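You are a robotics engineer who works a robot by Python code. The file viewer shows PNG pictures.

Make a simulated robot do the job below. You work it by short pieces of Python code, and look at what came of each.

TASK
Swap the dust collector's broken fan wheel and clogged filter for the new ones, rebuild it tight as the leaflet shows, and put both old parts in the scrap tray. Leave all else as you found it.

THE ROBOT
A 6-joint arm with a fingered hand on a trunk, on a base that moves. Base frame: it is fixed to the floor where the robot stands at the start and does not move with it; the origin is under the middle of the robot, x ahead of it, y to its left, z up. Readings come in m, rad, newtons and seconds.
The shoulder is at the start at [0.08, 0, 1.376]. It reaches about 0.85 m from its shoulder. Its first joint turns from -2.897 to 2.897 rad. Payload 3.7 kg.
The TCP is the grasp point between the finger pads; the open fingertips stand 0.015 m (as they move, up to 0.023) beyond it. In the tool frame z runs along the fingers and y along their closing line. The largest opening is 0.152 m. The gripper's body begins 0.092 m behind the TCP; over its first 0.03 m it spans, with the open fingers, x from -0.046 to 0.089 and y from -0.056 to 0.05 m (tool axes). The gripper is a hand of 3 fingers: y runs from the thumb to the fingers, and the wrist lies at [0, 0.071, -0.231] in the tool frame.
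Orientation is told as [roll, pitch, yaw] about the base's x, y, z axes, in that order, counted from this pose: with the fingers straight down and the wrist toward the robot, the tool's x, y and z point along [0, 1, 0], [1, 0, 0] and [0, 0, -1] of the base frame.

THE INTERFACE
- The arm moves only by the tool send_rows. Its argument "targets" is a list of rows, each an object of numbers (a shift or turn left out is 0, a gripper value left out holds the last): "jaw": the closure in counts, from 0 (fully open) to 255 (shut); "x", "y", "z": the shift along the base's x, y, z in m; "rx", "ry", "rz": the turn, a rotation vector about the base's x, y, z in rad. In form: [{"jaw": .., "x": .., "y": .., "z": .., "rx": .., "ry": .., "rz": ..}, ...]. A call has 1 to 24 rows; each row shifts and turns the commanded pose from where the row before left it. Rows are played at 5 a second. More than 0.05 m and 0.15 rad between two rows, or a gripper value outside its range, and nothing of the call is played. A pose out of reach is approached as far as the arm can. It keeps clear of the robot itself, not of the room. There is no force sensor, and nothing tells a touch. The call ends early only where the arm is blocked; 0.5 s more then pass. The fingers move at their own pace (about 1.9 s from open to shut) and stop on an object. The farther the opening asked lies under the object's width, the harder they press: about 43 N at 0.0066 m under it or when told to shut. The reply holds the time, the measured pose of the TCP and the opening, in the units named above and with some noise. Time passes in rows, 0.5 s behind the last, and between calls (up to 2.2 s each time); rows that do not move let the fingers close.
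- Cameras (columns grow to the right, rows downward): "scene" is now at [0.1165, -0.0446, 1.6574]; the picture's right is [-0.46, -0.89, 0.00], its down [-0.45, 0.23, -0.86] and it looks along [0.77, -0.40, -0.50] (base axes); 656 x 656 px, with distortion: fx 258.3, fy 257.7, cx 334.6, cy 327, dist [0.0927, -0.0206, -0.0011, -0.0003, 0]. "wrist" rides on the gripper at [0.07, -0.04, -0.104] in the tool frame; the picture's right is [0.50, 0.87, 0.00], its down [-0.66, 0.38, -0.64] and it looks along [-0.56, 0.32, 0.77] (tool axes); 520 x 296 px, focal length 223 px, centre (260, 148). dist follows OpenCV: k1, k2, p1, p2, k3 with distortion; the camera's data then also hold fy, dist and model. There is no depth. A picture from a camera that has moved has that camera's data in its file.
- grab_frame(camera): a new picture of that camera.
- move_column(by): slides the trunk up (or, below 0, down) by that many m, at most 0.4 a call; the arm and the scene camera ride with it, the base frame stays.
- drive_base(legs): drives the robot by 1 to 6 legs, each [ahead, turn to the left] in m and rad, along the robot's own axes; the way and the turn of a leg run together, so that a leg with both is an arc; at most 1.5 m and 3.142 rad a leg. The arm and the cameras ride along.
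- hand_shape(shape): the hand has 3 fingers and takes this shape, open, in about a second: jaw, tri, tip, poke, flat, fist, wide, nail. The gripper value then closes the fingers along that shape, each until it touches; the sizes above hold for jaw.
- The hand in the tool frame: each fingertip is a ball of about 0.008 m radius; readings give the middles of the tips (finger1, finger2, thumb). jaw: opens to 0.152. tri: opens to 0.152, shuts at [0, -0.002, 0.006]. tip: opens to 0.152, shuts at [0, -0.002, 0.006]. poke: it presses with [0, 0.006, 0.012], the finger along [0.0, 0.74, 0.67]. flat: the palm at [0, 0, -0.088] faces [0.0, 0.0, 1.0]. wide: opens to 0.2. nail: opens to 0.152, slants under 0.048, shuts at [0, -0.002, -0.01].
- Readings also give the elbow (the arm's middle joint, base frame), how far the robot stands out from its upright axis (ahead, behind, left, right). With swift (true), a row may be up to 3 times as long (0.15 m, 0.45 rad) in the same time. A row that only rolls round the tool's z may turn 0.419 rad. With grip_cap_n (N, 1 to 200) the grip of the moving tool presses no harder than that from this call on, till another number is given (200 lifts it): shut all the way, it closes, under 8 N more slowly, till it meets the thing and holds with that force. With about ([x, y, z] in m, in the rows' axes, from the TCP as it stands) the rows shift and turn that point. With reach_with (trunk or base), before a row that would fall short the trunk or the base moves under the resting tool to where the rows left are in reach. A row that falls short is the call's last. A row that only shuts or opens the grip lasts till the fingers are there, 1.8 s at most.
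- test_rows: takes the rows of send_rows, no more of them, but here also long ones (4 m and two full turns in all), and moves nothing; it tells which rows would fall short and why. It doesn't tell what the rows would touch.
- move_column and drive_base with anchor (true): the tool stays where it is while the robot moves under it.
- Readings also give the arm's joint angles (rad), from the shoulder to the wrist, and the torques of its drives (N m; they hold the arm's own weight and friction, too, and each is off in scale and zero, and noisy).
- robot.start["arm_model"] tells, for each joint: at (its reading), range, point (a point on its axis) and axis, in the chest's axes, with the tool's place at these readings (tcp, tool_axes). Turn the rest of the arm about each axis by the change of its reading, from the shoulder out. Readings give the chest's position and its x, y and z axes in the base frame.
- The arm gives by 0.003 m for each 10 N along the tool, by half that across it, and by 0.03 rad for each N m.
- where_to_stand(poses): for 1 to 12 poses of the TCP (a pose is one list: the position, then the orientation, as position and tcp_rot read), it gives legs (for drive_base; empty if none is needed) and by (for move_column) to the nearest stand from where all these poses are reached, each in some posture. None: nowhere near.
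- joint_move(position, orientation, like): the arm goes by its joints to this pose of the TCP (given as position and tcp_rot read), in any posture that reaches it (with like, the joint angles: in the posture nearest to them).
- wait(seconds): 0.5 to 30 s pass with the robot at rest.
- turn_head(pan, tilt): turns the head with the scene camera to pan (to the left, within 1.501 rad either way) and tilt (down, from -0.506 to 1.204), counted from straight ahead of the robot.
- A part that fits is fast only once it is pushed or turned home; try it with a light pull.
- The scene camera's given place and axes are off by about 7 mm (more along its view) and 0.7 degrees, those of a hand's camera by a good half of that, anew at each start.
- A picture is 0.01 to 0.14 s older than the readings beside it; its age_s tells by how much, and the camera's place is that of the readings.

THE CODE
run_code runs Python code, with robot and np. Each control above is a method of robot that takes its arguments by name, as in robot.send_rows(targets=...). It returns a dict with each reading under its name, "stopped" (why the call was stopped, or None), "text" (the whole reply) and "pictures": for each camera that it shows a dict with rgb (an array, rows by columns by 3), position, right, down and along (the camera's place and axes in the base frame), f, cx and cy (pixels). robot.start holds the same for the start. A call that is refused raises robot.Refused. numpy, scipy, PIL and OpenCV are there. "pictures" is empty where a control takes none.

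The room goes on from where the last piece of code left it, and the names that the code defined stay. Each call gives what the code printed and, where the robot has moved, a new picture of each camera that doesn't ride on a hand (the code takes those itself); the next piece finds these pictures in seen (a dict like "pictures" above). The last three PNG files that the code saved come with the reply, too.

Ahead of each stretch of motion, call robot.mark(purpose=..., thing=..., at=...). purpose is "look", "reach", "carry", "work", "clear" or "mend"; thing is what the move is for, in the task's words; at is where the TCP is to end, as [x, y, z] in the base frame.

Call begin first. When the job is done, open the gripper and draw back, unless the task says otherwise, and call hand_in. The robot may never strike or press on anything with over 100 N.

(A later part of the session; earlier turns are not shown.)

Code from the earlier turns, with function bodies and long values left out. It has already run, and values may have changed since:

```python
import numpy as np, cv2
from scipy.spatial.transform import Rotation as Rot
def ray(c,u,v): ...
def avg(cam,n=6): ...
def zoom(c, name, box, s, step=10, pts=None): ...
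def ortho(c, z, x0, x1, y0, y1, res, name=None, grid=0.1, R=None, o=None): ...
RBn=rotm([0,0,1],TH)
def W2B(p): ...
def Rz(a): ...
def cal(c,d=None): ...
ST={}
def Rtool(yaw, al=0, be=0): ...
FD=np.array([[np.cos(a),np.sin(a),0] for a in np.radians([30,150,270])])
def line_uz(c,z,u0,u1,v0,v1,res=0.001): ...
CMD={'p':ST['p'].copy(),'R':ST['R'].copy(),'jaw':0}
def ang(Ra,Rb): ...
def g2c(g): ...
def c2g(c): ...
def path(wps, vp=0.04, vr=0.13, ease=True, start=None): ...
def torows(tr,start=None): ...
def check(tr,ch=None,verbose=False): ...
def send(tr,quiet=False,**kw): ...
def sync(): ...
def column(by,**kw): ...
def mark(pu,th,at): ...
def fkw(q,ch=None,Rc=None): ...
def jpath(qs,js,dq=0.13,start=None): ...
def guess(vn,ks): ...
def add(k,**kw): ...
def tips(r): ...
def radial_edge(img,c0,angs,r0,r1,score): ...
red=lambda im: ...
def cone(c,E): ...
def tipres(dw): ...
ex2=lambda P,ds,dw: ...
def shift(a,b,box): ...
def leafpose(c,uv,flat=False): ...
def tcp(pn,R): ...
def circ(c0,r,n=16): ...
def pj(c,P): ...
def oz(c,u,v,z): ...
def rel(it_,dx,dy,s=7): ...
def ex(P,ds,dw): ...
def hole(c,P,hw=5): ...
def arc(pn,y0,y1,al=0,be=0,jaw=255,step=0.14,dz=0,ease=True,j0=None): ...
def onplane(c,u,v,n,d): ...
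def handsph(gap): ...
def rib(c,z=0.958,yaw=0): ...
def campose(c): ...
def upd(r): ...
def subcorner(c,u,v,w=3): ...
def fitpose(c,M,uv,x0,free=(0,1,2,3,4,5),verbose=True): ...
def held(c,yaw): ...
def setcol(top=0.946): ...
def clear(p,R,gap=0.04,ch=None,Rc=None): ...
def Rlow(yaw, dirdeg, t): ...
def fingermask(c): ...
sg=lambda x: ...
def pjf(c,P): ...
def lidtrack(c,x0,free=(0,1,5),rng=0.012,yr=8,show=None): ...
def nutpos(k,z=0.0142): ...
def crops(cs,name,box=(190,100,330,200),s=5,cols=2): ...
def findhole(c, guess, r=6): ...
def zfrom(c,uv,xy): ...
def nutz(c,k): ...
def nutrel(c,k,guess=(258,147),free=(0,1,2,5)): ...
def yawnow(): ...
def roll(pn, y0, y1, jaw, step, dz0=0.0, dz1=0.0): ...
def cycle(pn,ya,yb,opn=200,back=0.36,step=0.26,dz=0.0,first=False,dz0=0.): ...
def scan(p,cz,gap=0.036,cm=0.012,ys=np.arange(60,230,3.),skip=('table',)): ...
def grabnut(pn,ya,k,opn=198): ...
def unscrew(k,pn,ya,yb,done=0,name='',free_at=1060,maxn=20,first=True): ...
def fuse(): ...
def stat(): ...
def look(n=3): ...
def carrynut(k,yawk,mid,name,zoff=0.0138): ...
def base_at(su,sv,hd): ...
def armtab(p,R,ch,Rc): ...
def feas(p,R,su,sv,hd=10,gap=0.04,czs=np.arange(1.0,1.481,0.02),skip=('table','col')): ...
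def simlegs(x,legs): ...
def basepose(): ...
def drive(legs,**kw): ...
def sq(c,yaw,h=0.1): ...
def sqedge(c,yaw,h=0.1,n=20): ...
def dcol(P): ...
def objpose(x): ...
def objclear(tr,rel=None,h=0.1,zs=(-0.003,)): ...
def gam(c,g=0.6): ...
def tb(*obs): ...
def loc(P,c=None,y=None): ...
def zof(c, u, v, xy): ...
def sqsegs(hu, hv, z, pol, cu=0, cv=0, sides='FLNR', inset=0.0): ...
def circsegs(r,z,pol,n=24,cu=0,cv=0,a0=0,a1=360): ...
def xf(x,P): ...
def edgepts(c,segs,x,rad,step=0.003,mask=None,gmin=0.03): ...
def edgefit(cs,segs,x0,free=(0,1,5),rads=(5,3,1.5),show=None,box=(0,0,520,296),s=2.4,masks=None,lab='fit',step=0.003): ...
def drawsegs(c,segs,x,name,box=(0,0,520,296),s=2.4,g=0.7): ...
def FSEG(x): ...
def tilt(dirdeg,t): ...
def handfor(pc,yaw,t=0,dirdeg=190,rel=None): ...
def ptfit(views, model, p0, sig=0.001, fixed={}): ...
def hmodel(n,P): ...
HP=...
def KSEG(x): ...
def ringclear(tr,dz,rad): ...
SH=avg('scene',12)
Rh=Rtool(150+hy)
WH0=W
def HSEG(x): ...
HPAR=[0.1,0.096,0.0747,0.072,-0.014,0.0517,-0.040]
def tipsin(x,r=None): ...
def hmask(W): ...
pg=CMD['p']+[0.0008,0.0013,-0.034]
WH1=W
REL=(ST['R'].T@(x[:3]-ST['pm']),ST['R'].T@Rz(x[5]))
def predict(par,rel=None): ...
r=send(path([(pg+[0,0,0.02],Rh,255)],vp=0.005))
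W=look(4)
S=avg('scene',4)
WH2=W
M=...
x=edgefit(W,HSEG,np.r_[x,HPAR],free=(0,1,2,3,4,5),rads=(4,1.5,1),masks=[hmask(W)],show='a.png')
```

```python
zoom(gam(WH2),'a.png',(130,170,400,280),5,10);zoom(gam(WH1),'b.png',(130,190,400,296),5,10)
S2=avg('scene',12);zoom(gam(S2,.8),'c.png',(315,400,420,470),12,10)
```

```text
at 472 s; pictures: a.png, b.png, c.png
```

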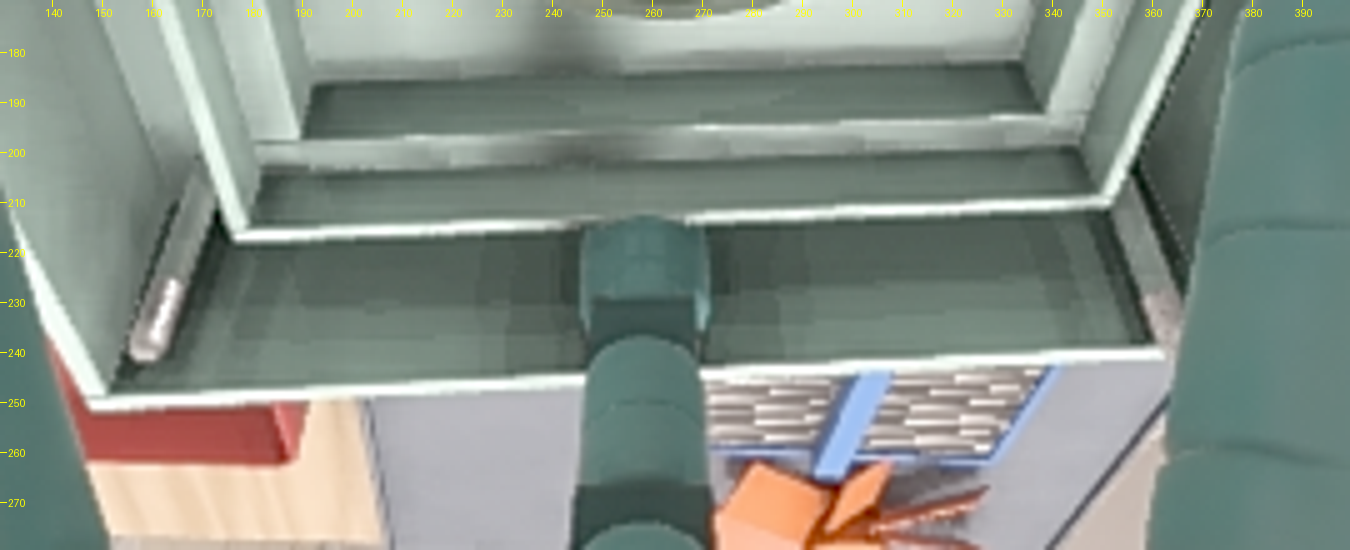

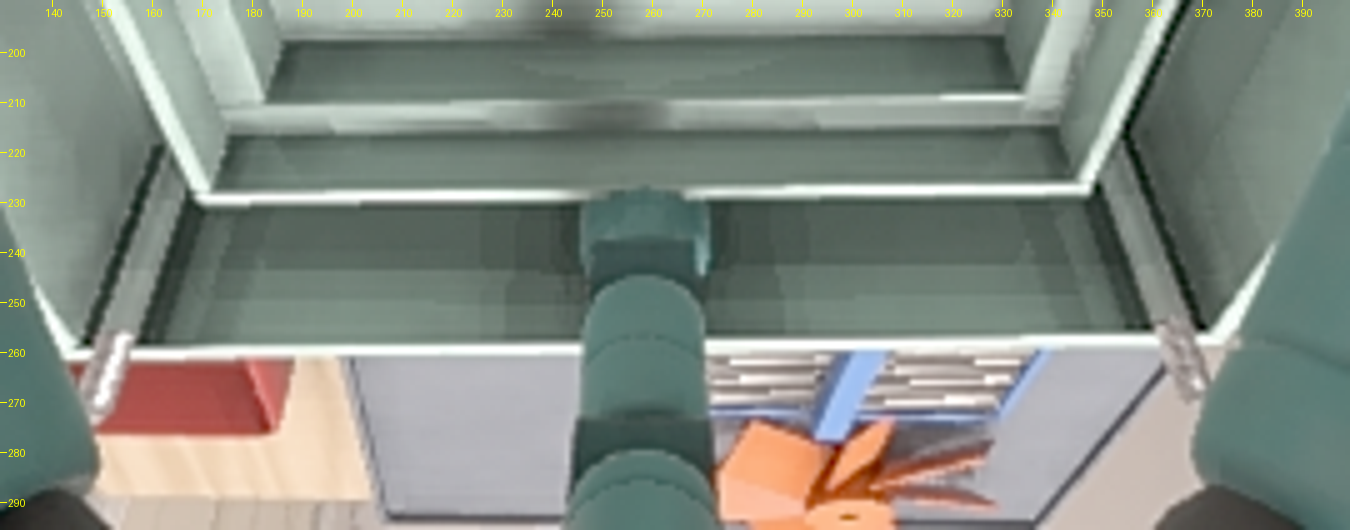

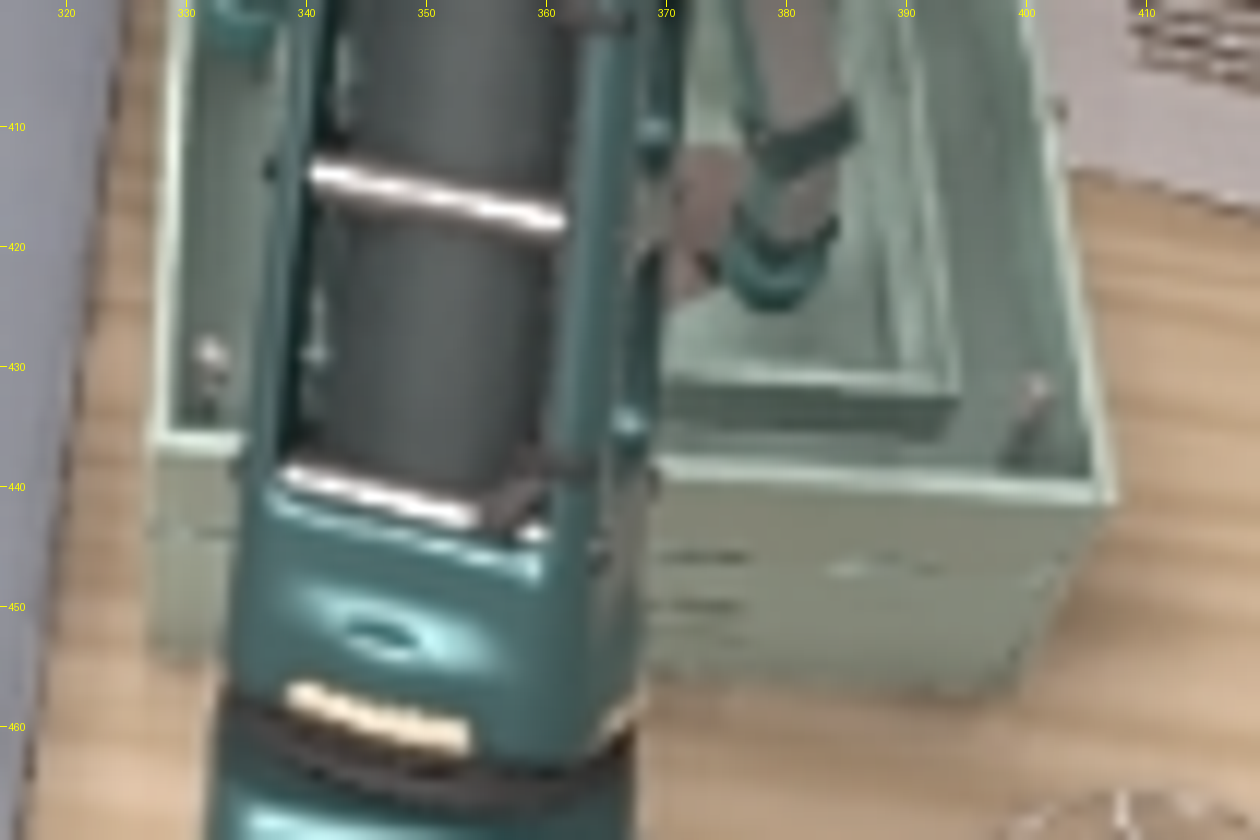

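```python
for n,c,u,v in [('FL before',WH1,149.8,272.5),('NL before',WH1,367.5,268),('FL now',WH2,158.7,240),('sNL before',SH,330.5,428.5),('sNR before',SH,399.7,430.5),('sNL now',S2,332,428.7),('sNR now',S2,401,431.5)]:
    print(n,np.round(oz(c,u,v,0.955),4))
print('FL',tb((WH2,158.7,240),(S,333.7,373.5)))
print('thread start NL',oz(WH1,364,254,0.9415),oz(WH2,361.5,228.5,0.9415),'FL',oz(WH1,155,256.5,0.9415),oz(WH2,162.5,225,0.9415))
for z in (0.885,0.89,0.895,0.90): print(z,[np.round(oz(c,u,v,z),4) for c,u,v in [(WH0,257.8,96.5),(WH1,257.5,130.5),(WH2,265,108),(SH,361,410.7)]])
```

```text
FL before [0.8576 0.3251 0.955 ]
NL before [0.6853 0.3094 0.955 ]
FL now [0.8575 0.3195 0.955 ]
sNL before [0.6858 0.3092 0.955 ]
sNR before [0.6975 0.1369 0.955 ]
sNL now [0.6867 0.3074 0.955 ]
sNR now [0.6966 0.136  0.955 ]
FL (array([0.85630789, 0.31821202, 0.95516959]), [array([ 1. , -0.5]), array([ 0. , -0.3])])
thread start NL [0.68103228 0.31459598 0.9415    ] [0.68164565 0.31049176 0.9415    ] FL [0.85862081 0.32732912 0.9415    ] [0.85867546 0.31913563 0.9415    ]
0.885 [array([0.7765, 0.2296, 0.885 ]), array([0.7777, 0.2315, 0.885 ]), array([0.7762, 0.2275, 0.885 ]), array([0.7806, 0.2283, 0.885 ])]
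0.89 [array([0.7767, 0.2271, 0.89  ]), array([0.778 , 0.2279, 0.89  ]), array([0.7766, 0.2246, 0.89  ]), array([0.7778, 0.2286, 0.89  ])]
0.895 [array([0.7769, 0.2245, 0.895 ]), array([0.7782, 0.2244, 0.895 ]), array([0.7769, 0.2218, 0.895 ]), array([0.775, 0.229, 0.895])]
0.9 [array([0.7771, 0.222 , 0.9   ]), array([0.7785, 0.2208, 0.9   ]), array([0.7773, 0.2189, 0.9   ]), array([0.7721, 0.2293, 0.9   ])]
at 472 s; pictures: none, as the robot has not moved
```

```python
def toolray(c,u,v):
    p,R=campose(c);cc=cal(c);o=R.T@(W2B(cc['position'])-p);d=R.T@W2B(ray(cc,u,v));return o,d
def onfinger(c,u,v,k,off=0.0105):
    o,d=toolray(c,u,v);f=FD[k];n=np.array([-f[1],f[0],0]);n=n*np.sign(n@o);t=(off-n@o)/(n@d);P=o+t*d;return round(P@f,4),round(P[2],4)
for lab,c,pts in [('r.1088',WH0,[(489,78,0),(486,153.5,0),(23,152,2)]),('r.093',WH1,[(445.5,82.5,0),(460,149,0),(65.5,81,2),(64,147,2)]),('r.082/.061',WH2,[(374.5,95.5,0),(407.5,146,0),(99.5,86.5,2),(82.5,145,2)])]:
    print(lab,[onfinger(c,u,v,k) for u,v,k in pts])
zoom(gam(WH1),'a.png',(0,30,130,190),7,10);zoom(gam(WH2),'b.png',(50,30,180,190),7,10)
```

```text
r.1088 [(np.float64(0.0987), np.float64(-0.0312)), (np.float64(0.0793), np.float64(-0.0596)), (np.float64(0.0799), np.float64(-0.0593))]
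r.093 [(np.float64(0.0894), np.float64(-0.0243)), (np.float64(0.0756), np.float64(-0.0555)), (np.float64(0.0901), np.float64(-0.0241)), (np.float64(0.0736), np.float64(-0.0534))]
r.082/.061 [(np.float64(0.0672), np.float64(-0.0132)), (np.float64(0.0649), np.float64(-0.0476)), (np.float64(0.0809), np.float64(-0.019)), (np.float64(0.0702), np.float64(-0.0504))]
at 472 s; pictures: a.png, b.png
```

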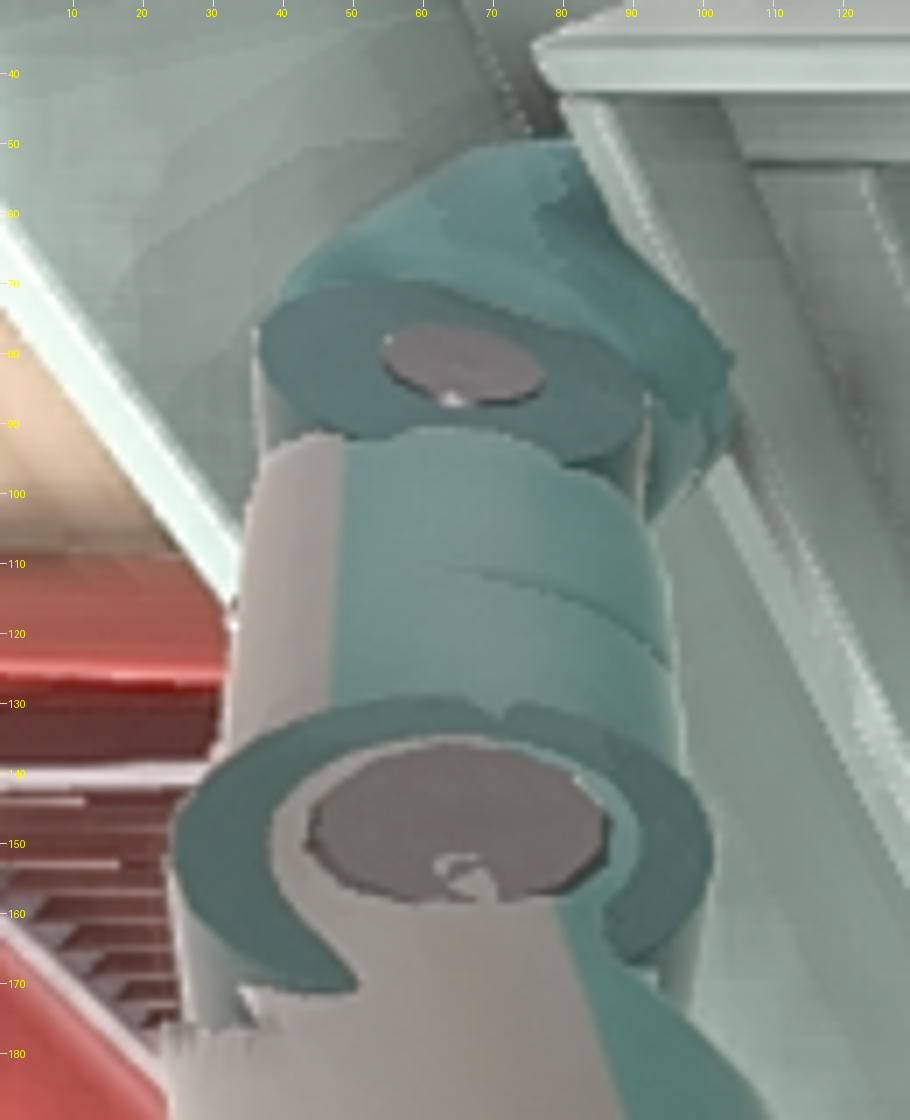

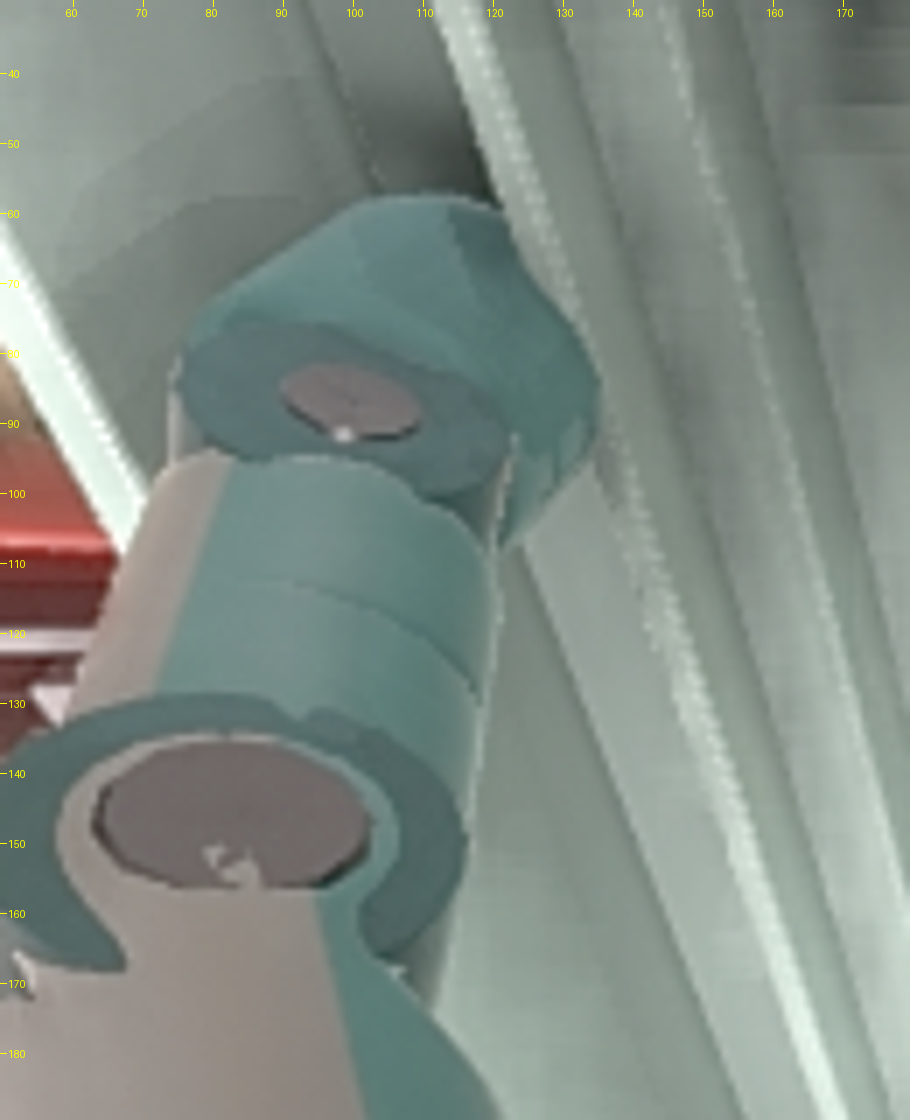

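```python
mark('mend','upper housing',pg)
p=CMD['p']+[0,0,0.005]
r=send([(CMD['p']+[0,0,0.002],Rh,23),(p,Rh,23),(p,Rh,23),(p,Rh,23)]);print(r['fingertips']);W=look(4)
x=edgefit(W,HSEG,np.r_[0.776,0.2255,0.9415,0,0,0.068,HPAR],free=(0,1,2,3,4,5),rads=(5,3,1.5,1),masks=[hmask(W)],show='a.png');print(np.round(tipsin(x),4))
```

```text
t 473.8 p [0.7788 0.2161 0.9459] err mm [-0.  -2.1 -2.1] fk-cam [-0.2 -0.3  1.6] deg [-0.1  0.2 -0.2] gap 0.1718 tq [-1.64, 10.71, -1.5, 5.82, -0.16, 0.67, 0.13]
[[0.0834, 0.0473, -0.0021], [-0.0844, 0.0492, -0.0015], [-0.0001, -0.0997, -0.0038]]
fit [0.7773 0.2255 0.9424] deg [ 0.08 -0.06  3.35] [ 0.1     0.096   0.0747  0.072  -0.014   0.0517 -0.04  ] n 665 med 0.24
[[-0.0813 -0.0587  0.0062]
 [-0.0003  0.0883  0.0047]
 [ 0.0878 -0.0584  0.007 ]]
at 474 s; pictures: scene, a.png
```

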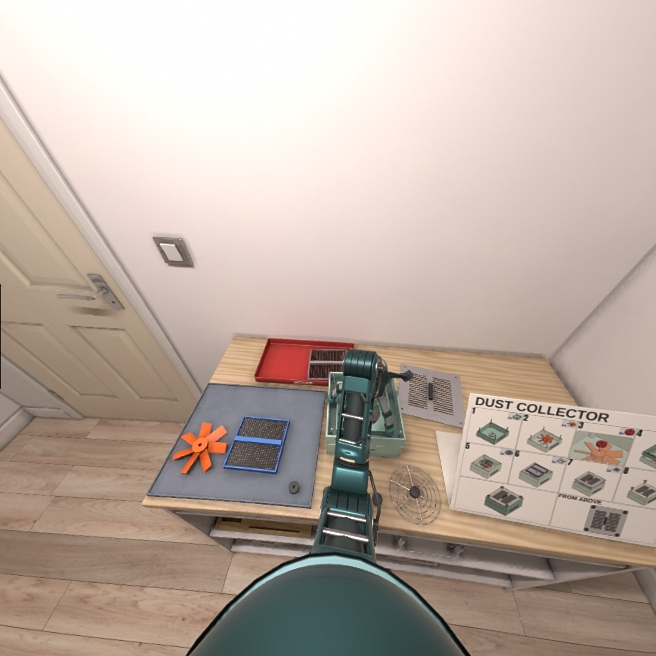

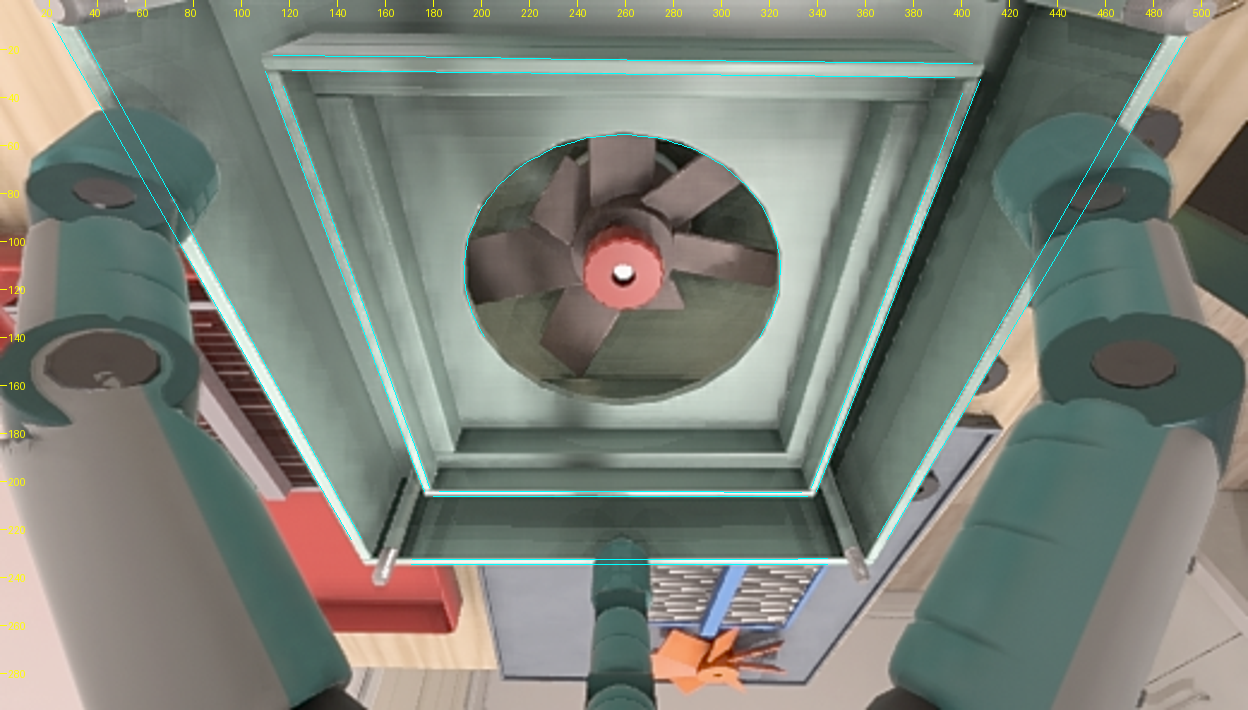

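```python
XH=x.copy();Rh=Rtool(153.4);mark('reach','upper housing',[0.777,0.214,0.916])
d=np.array([-0.0017,-0.0015,0]);pg=CMD['p']+d+[0,0,-0.0305]
r=send(path([(CMD['p']+d+[0,0,-0.006],Rh,23),(pg,Rh,23)],vp=0.006));print(r['fingertips']);W=look(4)
x=edgefit(W,HSEG,XH,free=(0,1,2,5),rads=(3,1.5,1),masks=[hmask(W)],show='a.png');print(np.round(tipsin(x),4),(ST['pm']-x[:3])@Rz(x[5]))
```

```text
t 475.7 p [0.7769 0.2147 0.9163] err mm [-0.2 -2.  -1.2] fk-cam [-0.6 -0.4  1.5] deg [ 0.1  0.3 -0.2] gap 0.1826 tq [-2.14, 9.52, -1.43, 5.9, 0.27, 0.51, 0.22]
[[0.0845, 0.0488, -0.0031], [-0.0855, 0.0499, -0.0039], [-0.0004, -0.0991, -0.0035]]
fit [0.7773 0.226  0.942 ] deg [ 0.08 -0.06  3.47] [ 0.1     0.096   0.0747  0.072  -0.014   0.0517 -0.04  ] n 475 med 0.22
[[-0.0859 -0.0597 -0.022 ]
 [-0.0011  0.0877 -0.0217]
 [ 0.0847 -0.0609 -0.0227]] [-0.00111689 -0.01129448 -0.02565567]
at 476 s; pictures: scene, a.png
```

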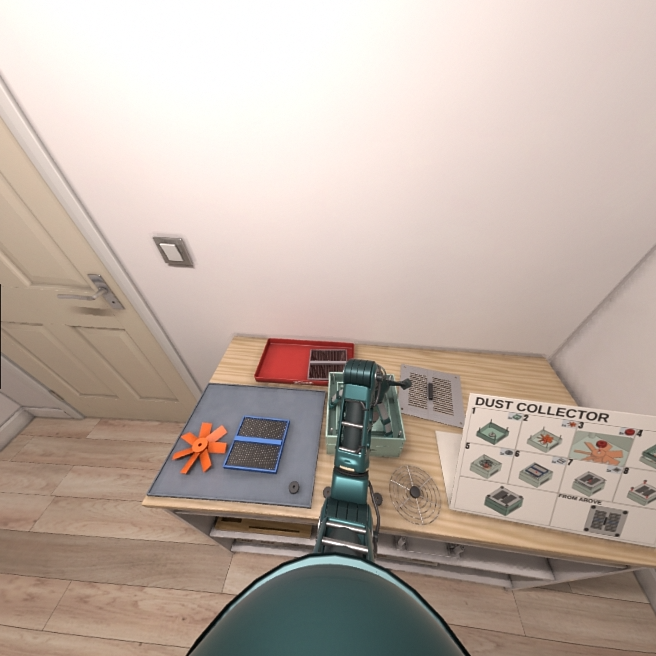

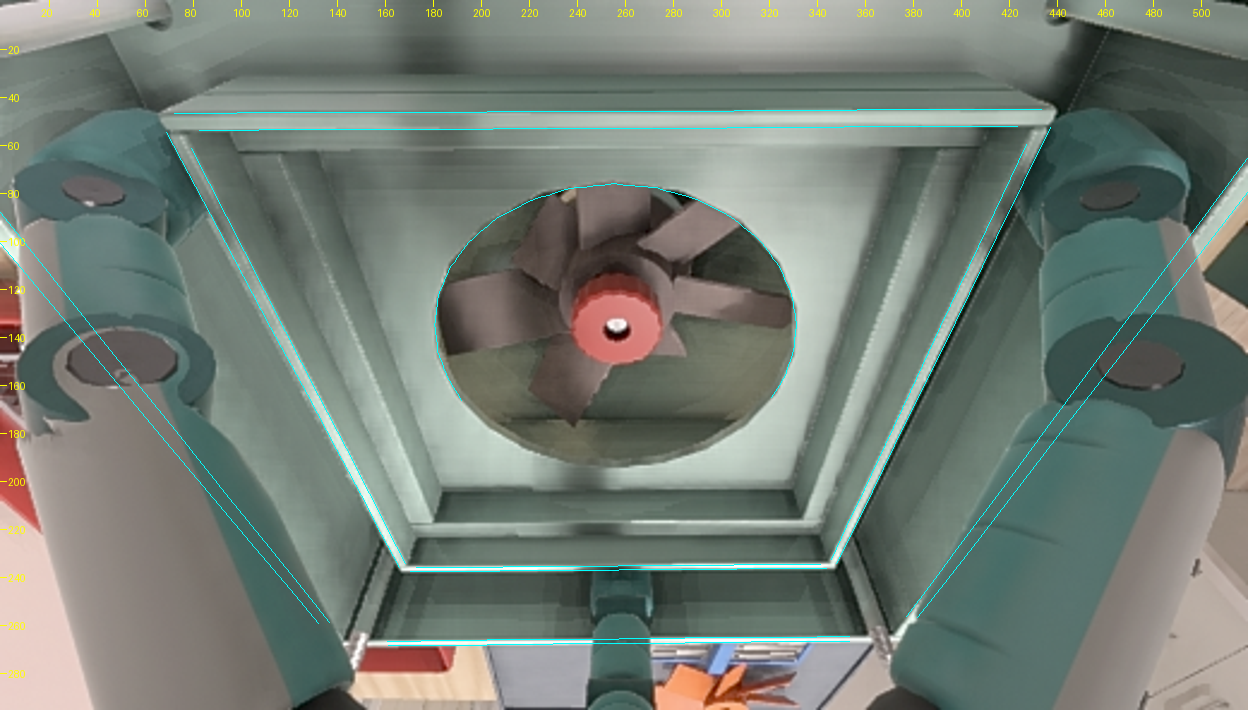

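```python
def tipr(r=None):
    T=np.array((r or ST['r'])['fingertips']);return np.round(np.c_[np.hypot(T[:,0],T[:,1]),T[:,2]],4).tolist()
r=send([(pg,Rh,44)]*3,grip_cap_n=28);print(tipr());W=look(4)
x=edgefit(W,HSEG,x,free=(0,1,2,5),rads=(3,1.5,1),masks=[hmask(W)],show='a.png');print(np.round(tipsin(x),4),(ST['pm']-x[:3])@Rz(x[5]));XH1=x.copy();WH1=W
```

```text
t 477.4 p [0.7769 0.2163 0.9165] err mm [-0.2 -0.4 -1. ] fk-cam [ 1.2  0.6 -0.2] deg [-0.1  0.3 -0.2] gap 0.1717 tq [-0.54, 9.81, -1.56, 5.74, -0.96, 0.67, -0.14]
[[0.0915, 0.0014], [0.0876, 0.0022], [0.0949, -0.0007]]
fit [0.7772 0.2243 0.942 ] deg [ 0.08 -0.06  3.41] [ 0.1     0.096   0.0747  0.072  -0.014   0.0517 -0.04  ] n 469 med 0.24
[[-0.0804 -0.053  -0.0262]
 [-0.0007  0.0796 -0.0278]
 [ 0.0811 -0.056  -0.0251]] [-0.00075109 -0.00795578 -0.02542325]
at 477 s; pictures: scene, a.png
```

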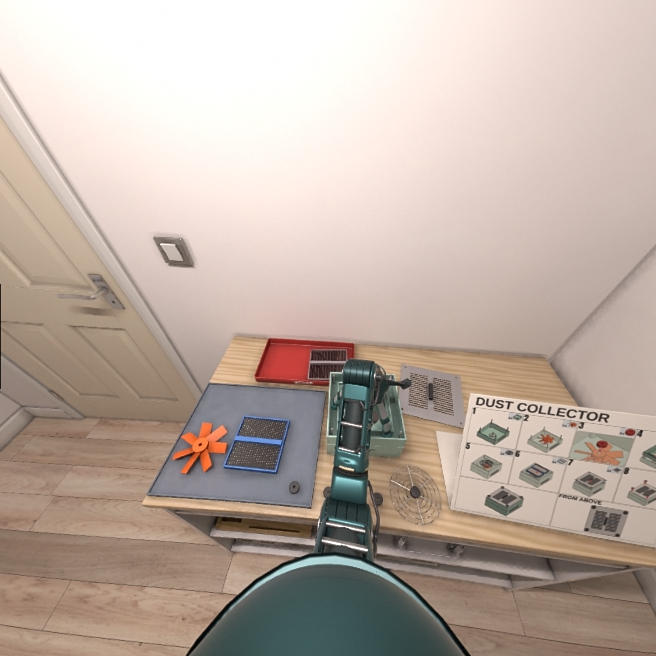

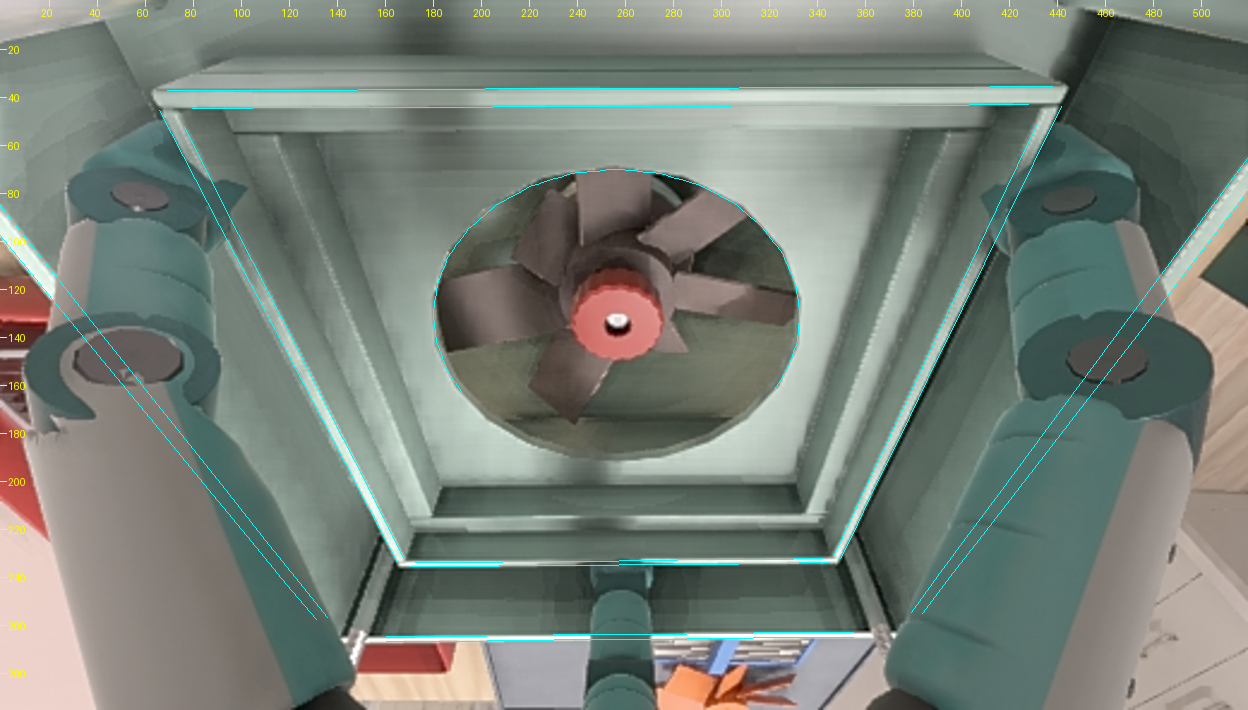

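```python
mark('carry','upper housing',[0.90,-0.014,0.86])
REL=(ST['R'].T@(x[:3]-ST['pm']),ST['R'].T@Rz(x[5]))
r=send(path([(pg+[0,0,0.012],Rh,44)],vp=0.004));print(tipr());W=look(4)
x=edgefit(W,HSEG,predict(HPAR),free=(0,1,2,3,4,5),rads=(7,4,1.5,1),masks=[hmask(W)],show='a.png');print(np.round(tipsin(x),4),(ST['pm']-x[:3])@Rz(x[5]))
```

```text
t 478.9 p [0.7769 0.2161 0.9258] err mm [-0.2 -0.6 -3.7] fk-cam [ 1.5  1.9 -0.2] deg [-0.1  0.3 -0.1] gap 0.1718 tq [-0.16, 12.27, -1.76, 7.23, -0.82, 1.04, -0.08]
[[0.0923, 0.0006], [0.0885, 0.0029], [0.0953, -0.0003]]
fit [0.7771 0.2239 0.9506] deg [0.03 0.   3.54] [ 0.1     0.096   0.0747  0.072  -0.014   0.0517 -0.04  ] n 480 med 0.24
[[-0.0808 -0.0538 -0.0248]
 [-0.0004  0.0807 -0.0279]
 [ 0.0814 -0.0561 -0.0249]] [-0.000737   -0.00779101 -0.02482367]
at 479 s; pictures: scene, a.png
```

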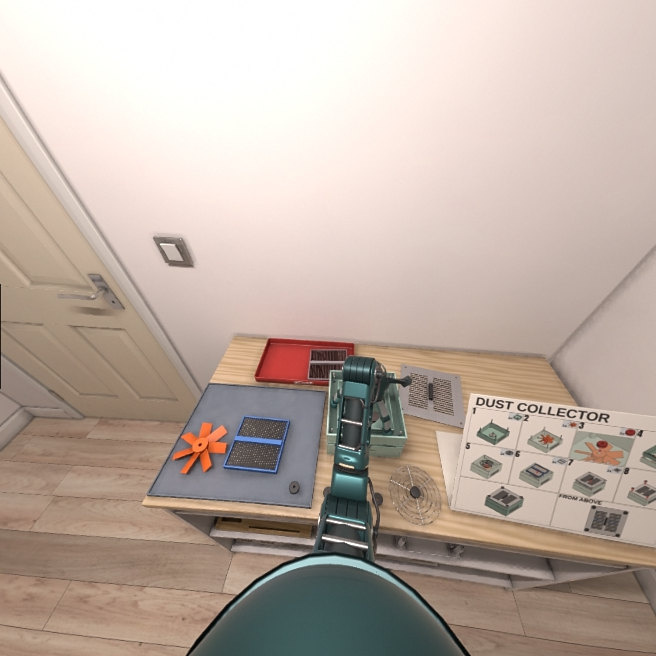

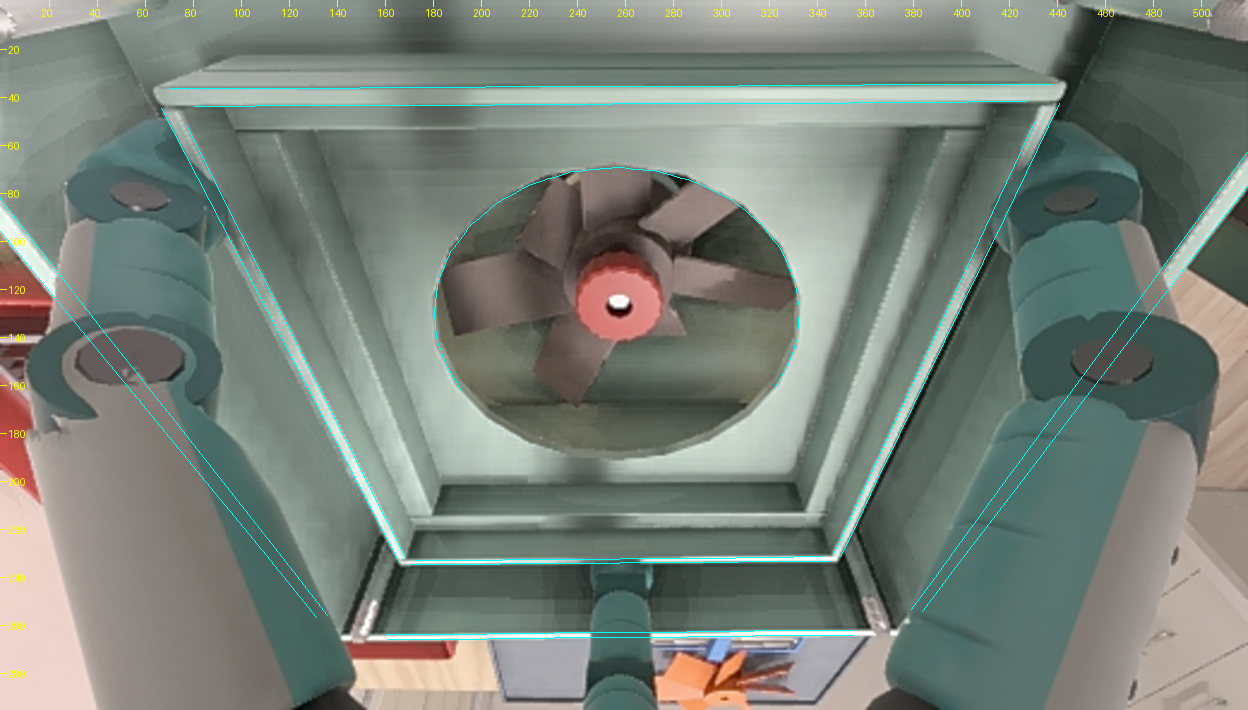

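```python
tr=path([(pg+[0,0.0012,0.03],Rh,44),(pg+[0,0.0012,0.078],Rh,44)],vp=0.009);bad=check(tr)
r=send(tr);print(tipr());W=look(4)
x=edgefit(W,HSEG,predict(HPAR),free=(0,1,2,3,4,5),rads=(7,4,1.5,1),masks=[hmask(W)],show='a.png');print(np.round(tipsin(x),4),(ST['pm']-x[:3])@Rz(x[5]));WH3=W;XH3=x.copy()
S=avg('scene',10);zoom(gam(S,.8),'b.png',(305,350,435,470),8,10)
```

```text
rows 9 bad [] d 0.391..0.413 maxdq 0.03 {'armleaf': (0.213, 0), 'handleaf': (0.114, 0), 'wall': (0.247, 0), 'table': (0.084, 0), 'col': (-0.011, 0), 'armcol': (0.084, 0), 'tN': (0.102, 0), 'tF': (0.247, 0), 'tR': (0.101, 0), 'tL': (0.324, 0)}
t 481.2 p [0.7781 0.2169 0.9933] err mm [ 1.  -1.  -2.2] fk-cam [ 0.9 -0.5  0.2] deg [-0.1  0.3 -0.2] gap 0.1639 tq [-1.77, 12.79, -1.47, 6.07, -0.4, 0.88, 0.03]
[[0.0923, 0.0006], [0.085, 0.0034], [0.0935, 0.0005]]
fit [0.7771 0.2238 1.0175] deg [-0.17  0.29  3.68] [ 0.1     0.096   0.0747  0.072  -0.014   0.0517 -0.04  ] n 225 med 0.24
[[-0.0796 -0.0526 -0.0249]
 [ 0.0011  0.0781 -0.0275]
 [ 0.0816 -0.0536 -0.0248]] [ 0.00047342 -0.0069062  -0.02420002]
at 481 s; pictures: scene, a.png, b.png
```

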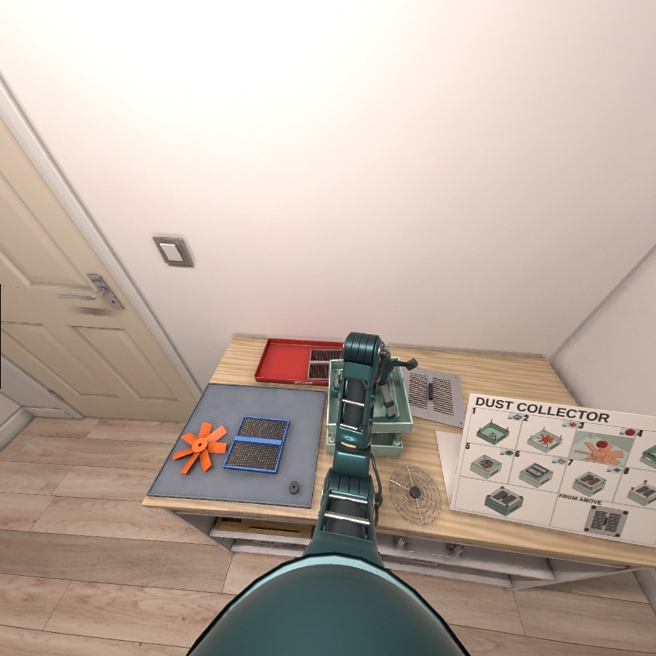

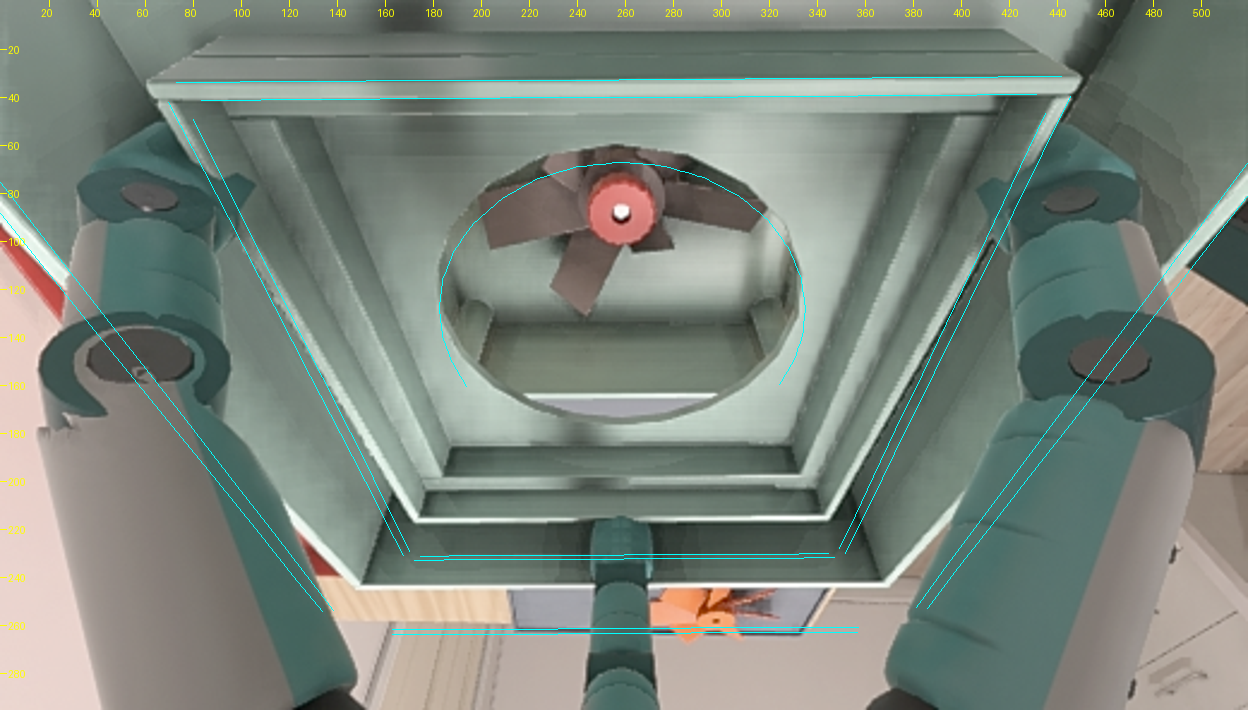

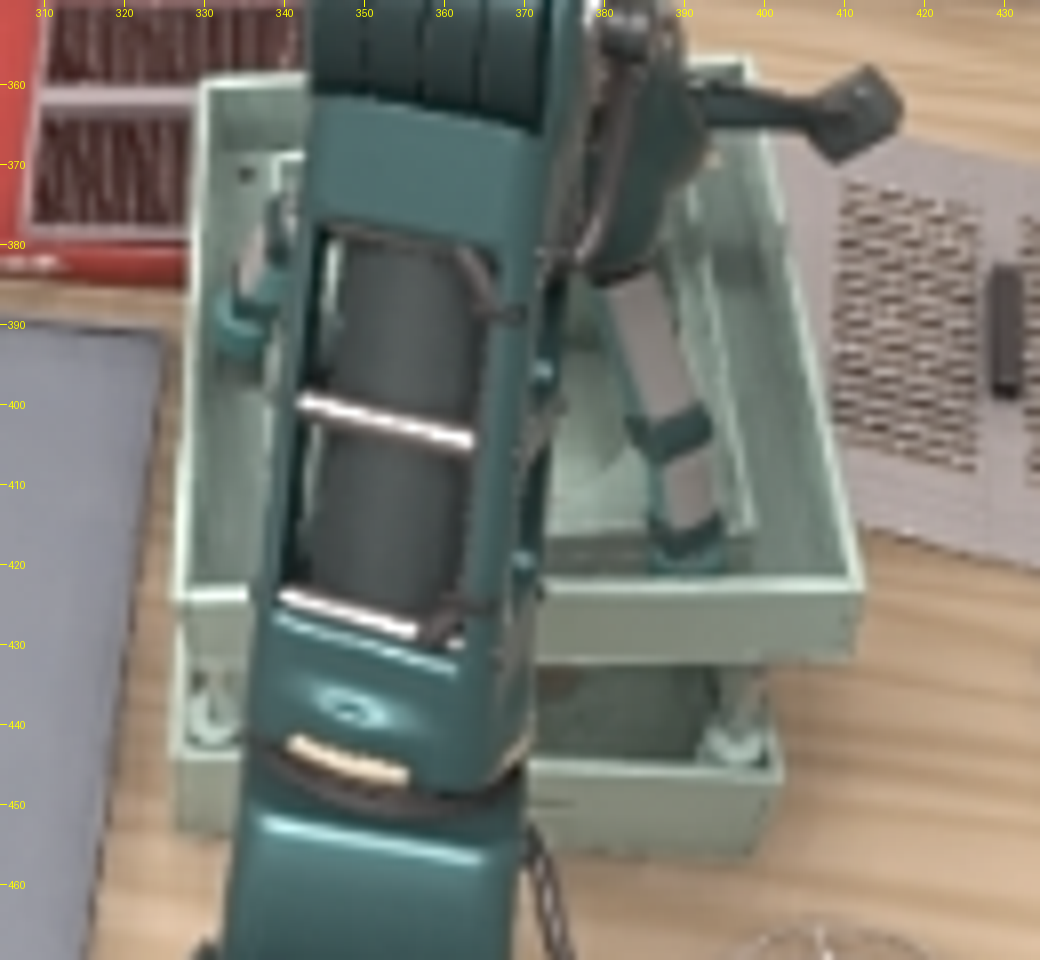

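```python
x=fitpose(W,M[:4]+[np.array([-0.1,0.1,0]),np.array([-0.0747,-0.0747,-0.014])],[(61,34),(171.5,217.5),(345,217),(148,244.5),(370.5,244),(450,31)],[0.777,0.224,1.012,-0.08,0,0.06])
x=edgefit(W,HSEG,np.r_[x,HPAR],free=(0,1,2,3,4,5),rads=(4,1.5,1),masks=[hmask(W)],show='a.png');print(np.round(tipsin(x),4));print(np.round(xf(x,sq([0,0],0)+[0,0,-0.044]),4))
```

```text
pos [0.778  0.2245 1.0112] deg [-5.89  0.29  3.73] res [-0.2 -0.3  0.9 -0.3  0.2 -0.3  0.3  0.5 -0.6  0.4 -0.1  0.2]
fit [0.7779 0.2244 1.0116] deg [-6.2   0.09  3.68] [ 0.1     0.096   0.0747  0.072  -0.014   0.0517 -0.04  ] n 517 med 0.23
[[-0.0804 -0.0509 -0.0245]
 [ 0.0003  0.0794 -0.0134]
 [ 0.0807 -0.0519 -0.0245]]
[[0.8842 0.1268 0.9782]
 [0.8714 0.3253 0.9566]
 [0.6718 0.3125 0.9576]
 [0.6846 0.1141 0.9792]]
at 481 s; pictures: a.png
```

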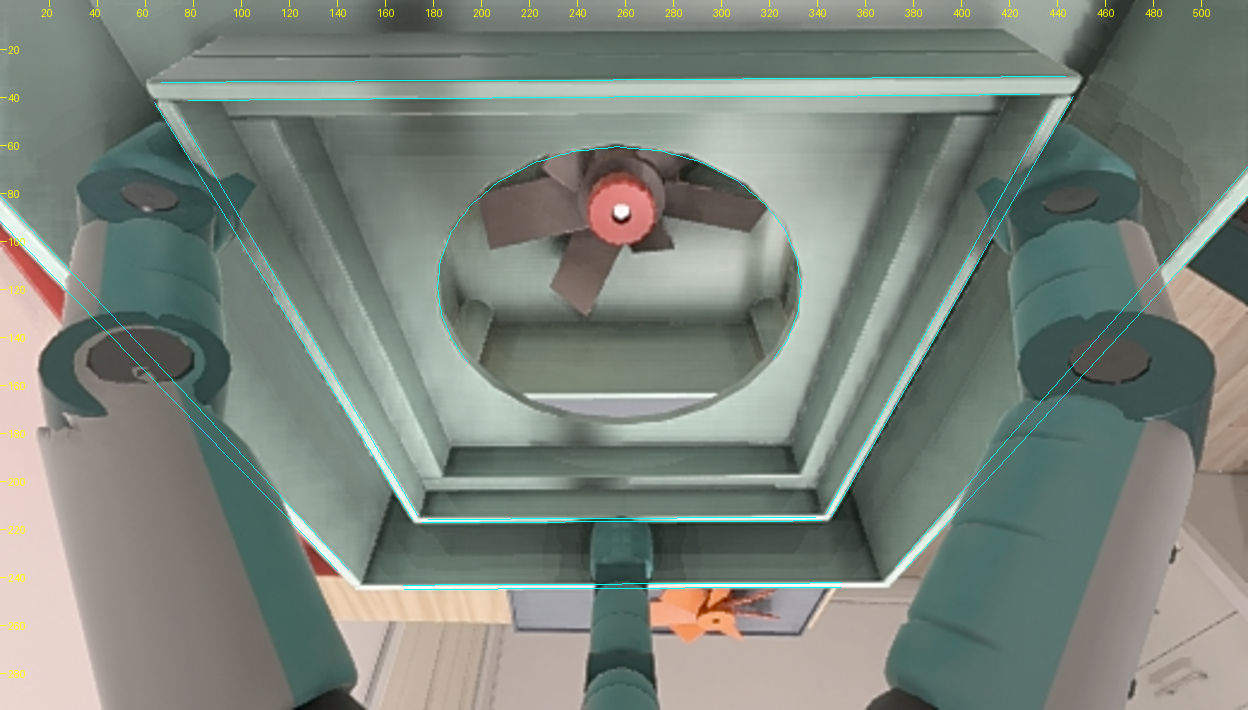

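```python
print('hub',oz(WH3,258.3,88,0.889),oz(WH1,257.3,133.5,0.889))
r=upd(robot.wait(seconds=1.0));stat();print(tipr());W=look(4)
x1=edgefit(W,HSEG,x,free=(0,1,2,3,4,5),rads=(4,1.5,1),masks=[hmask(W)]);print(np.round(tipsin(x1),4))
zoom(gam(W),'a.png',(220,195,300,275),10,10)
for c in (WH1,WH3): pass
crops([WH1,WH3,W],'b.png',box=(0,20,140,180),s=4,cols=3)
```

```text
hub [0.77709502 0.22537514 0.889     ] [0.77688216 0.22487468 0.889     ]
t 482.2 p [0.7772 0.2175 0.9951] err mm [ 0.1 -0.5 -0.4] fk-cam [-1.1  1.2  0.5] deg [ 0.4  0.4 -0.3] gap 0.1643 tq [0.03, 11.52, -1.72, 5.67, -0.67, 0.72, -0.3]
[[0.0918, 0.0012], [0.0841, 0.0038], [0.0935, 0.0005]]
fit [0.7776 0.2248 1.0115] deg [-6.99 -0.1   3.48] [ 0.1     0.096   0.0747  0.072  -0.014   0.0517 -0.04  ] n 536 med 0.25
[[-0.0805 -0.0503 -0.0239]
 [ 0.0002  0.0786 -0.01  ]
 [ 0.0802 -0.0514 -0.024 ]]
at 482 s; pictures: scene, a.png, b.png
```

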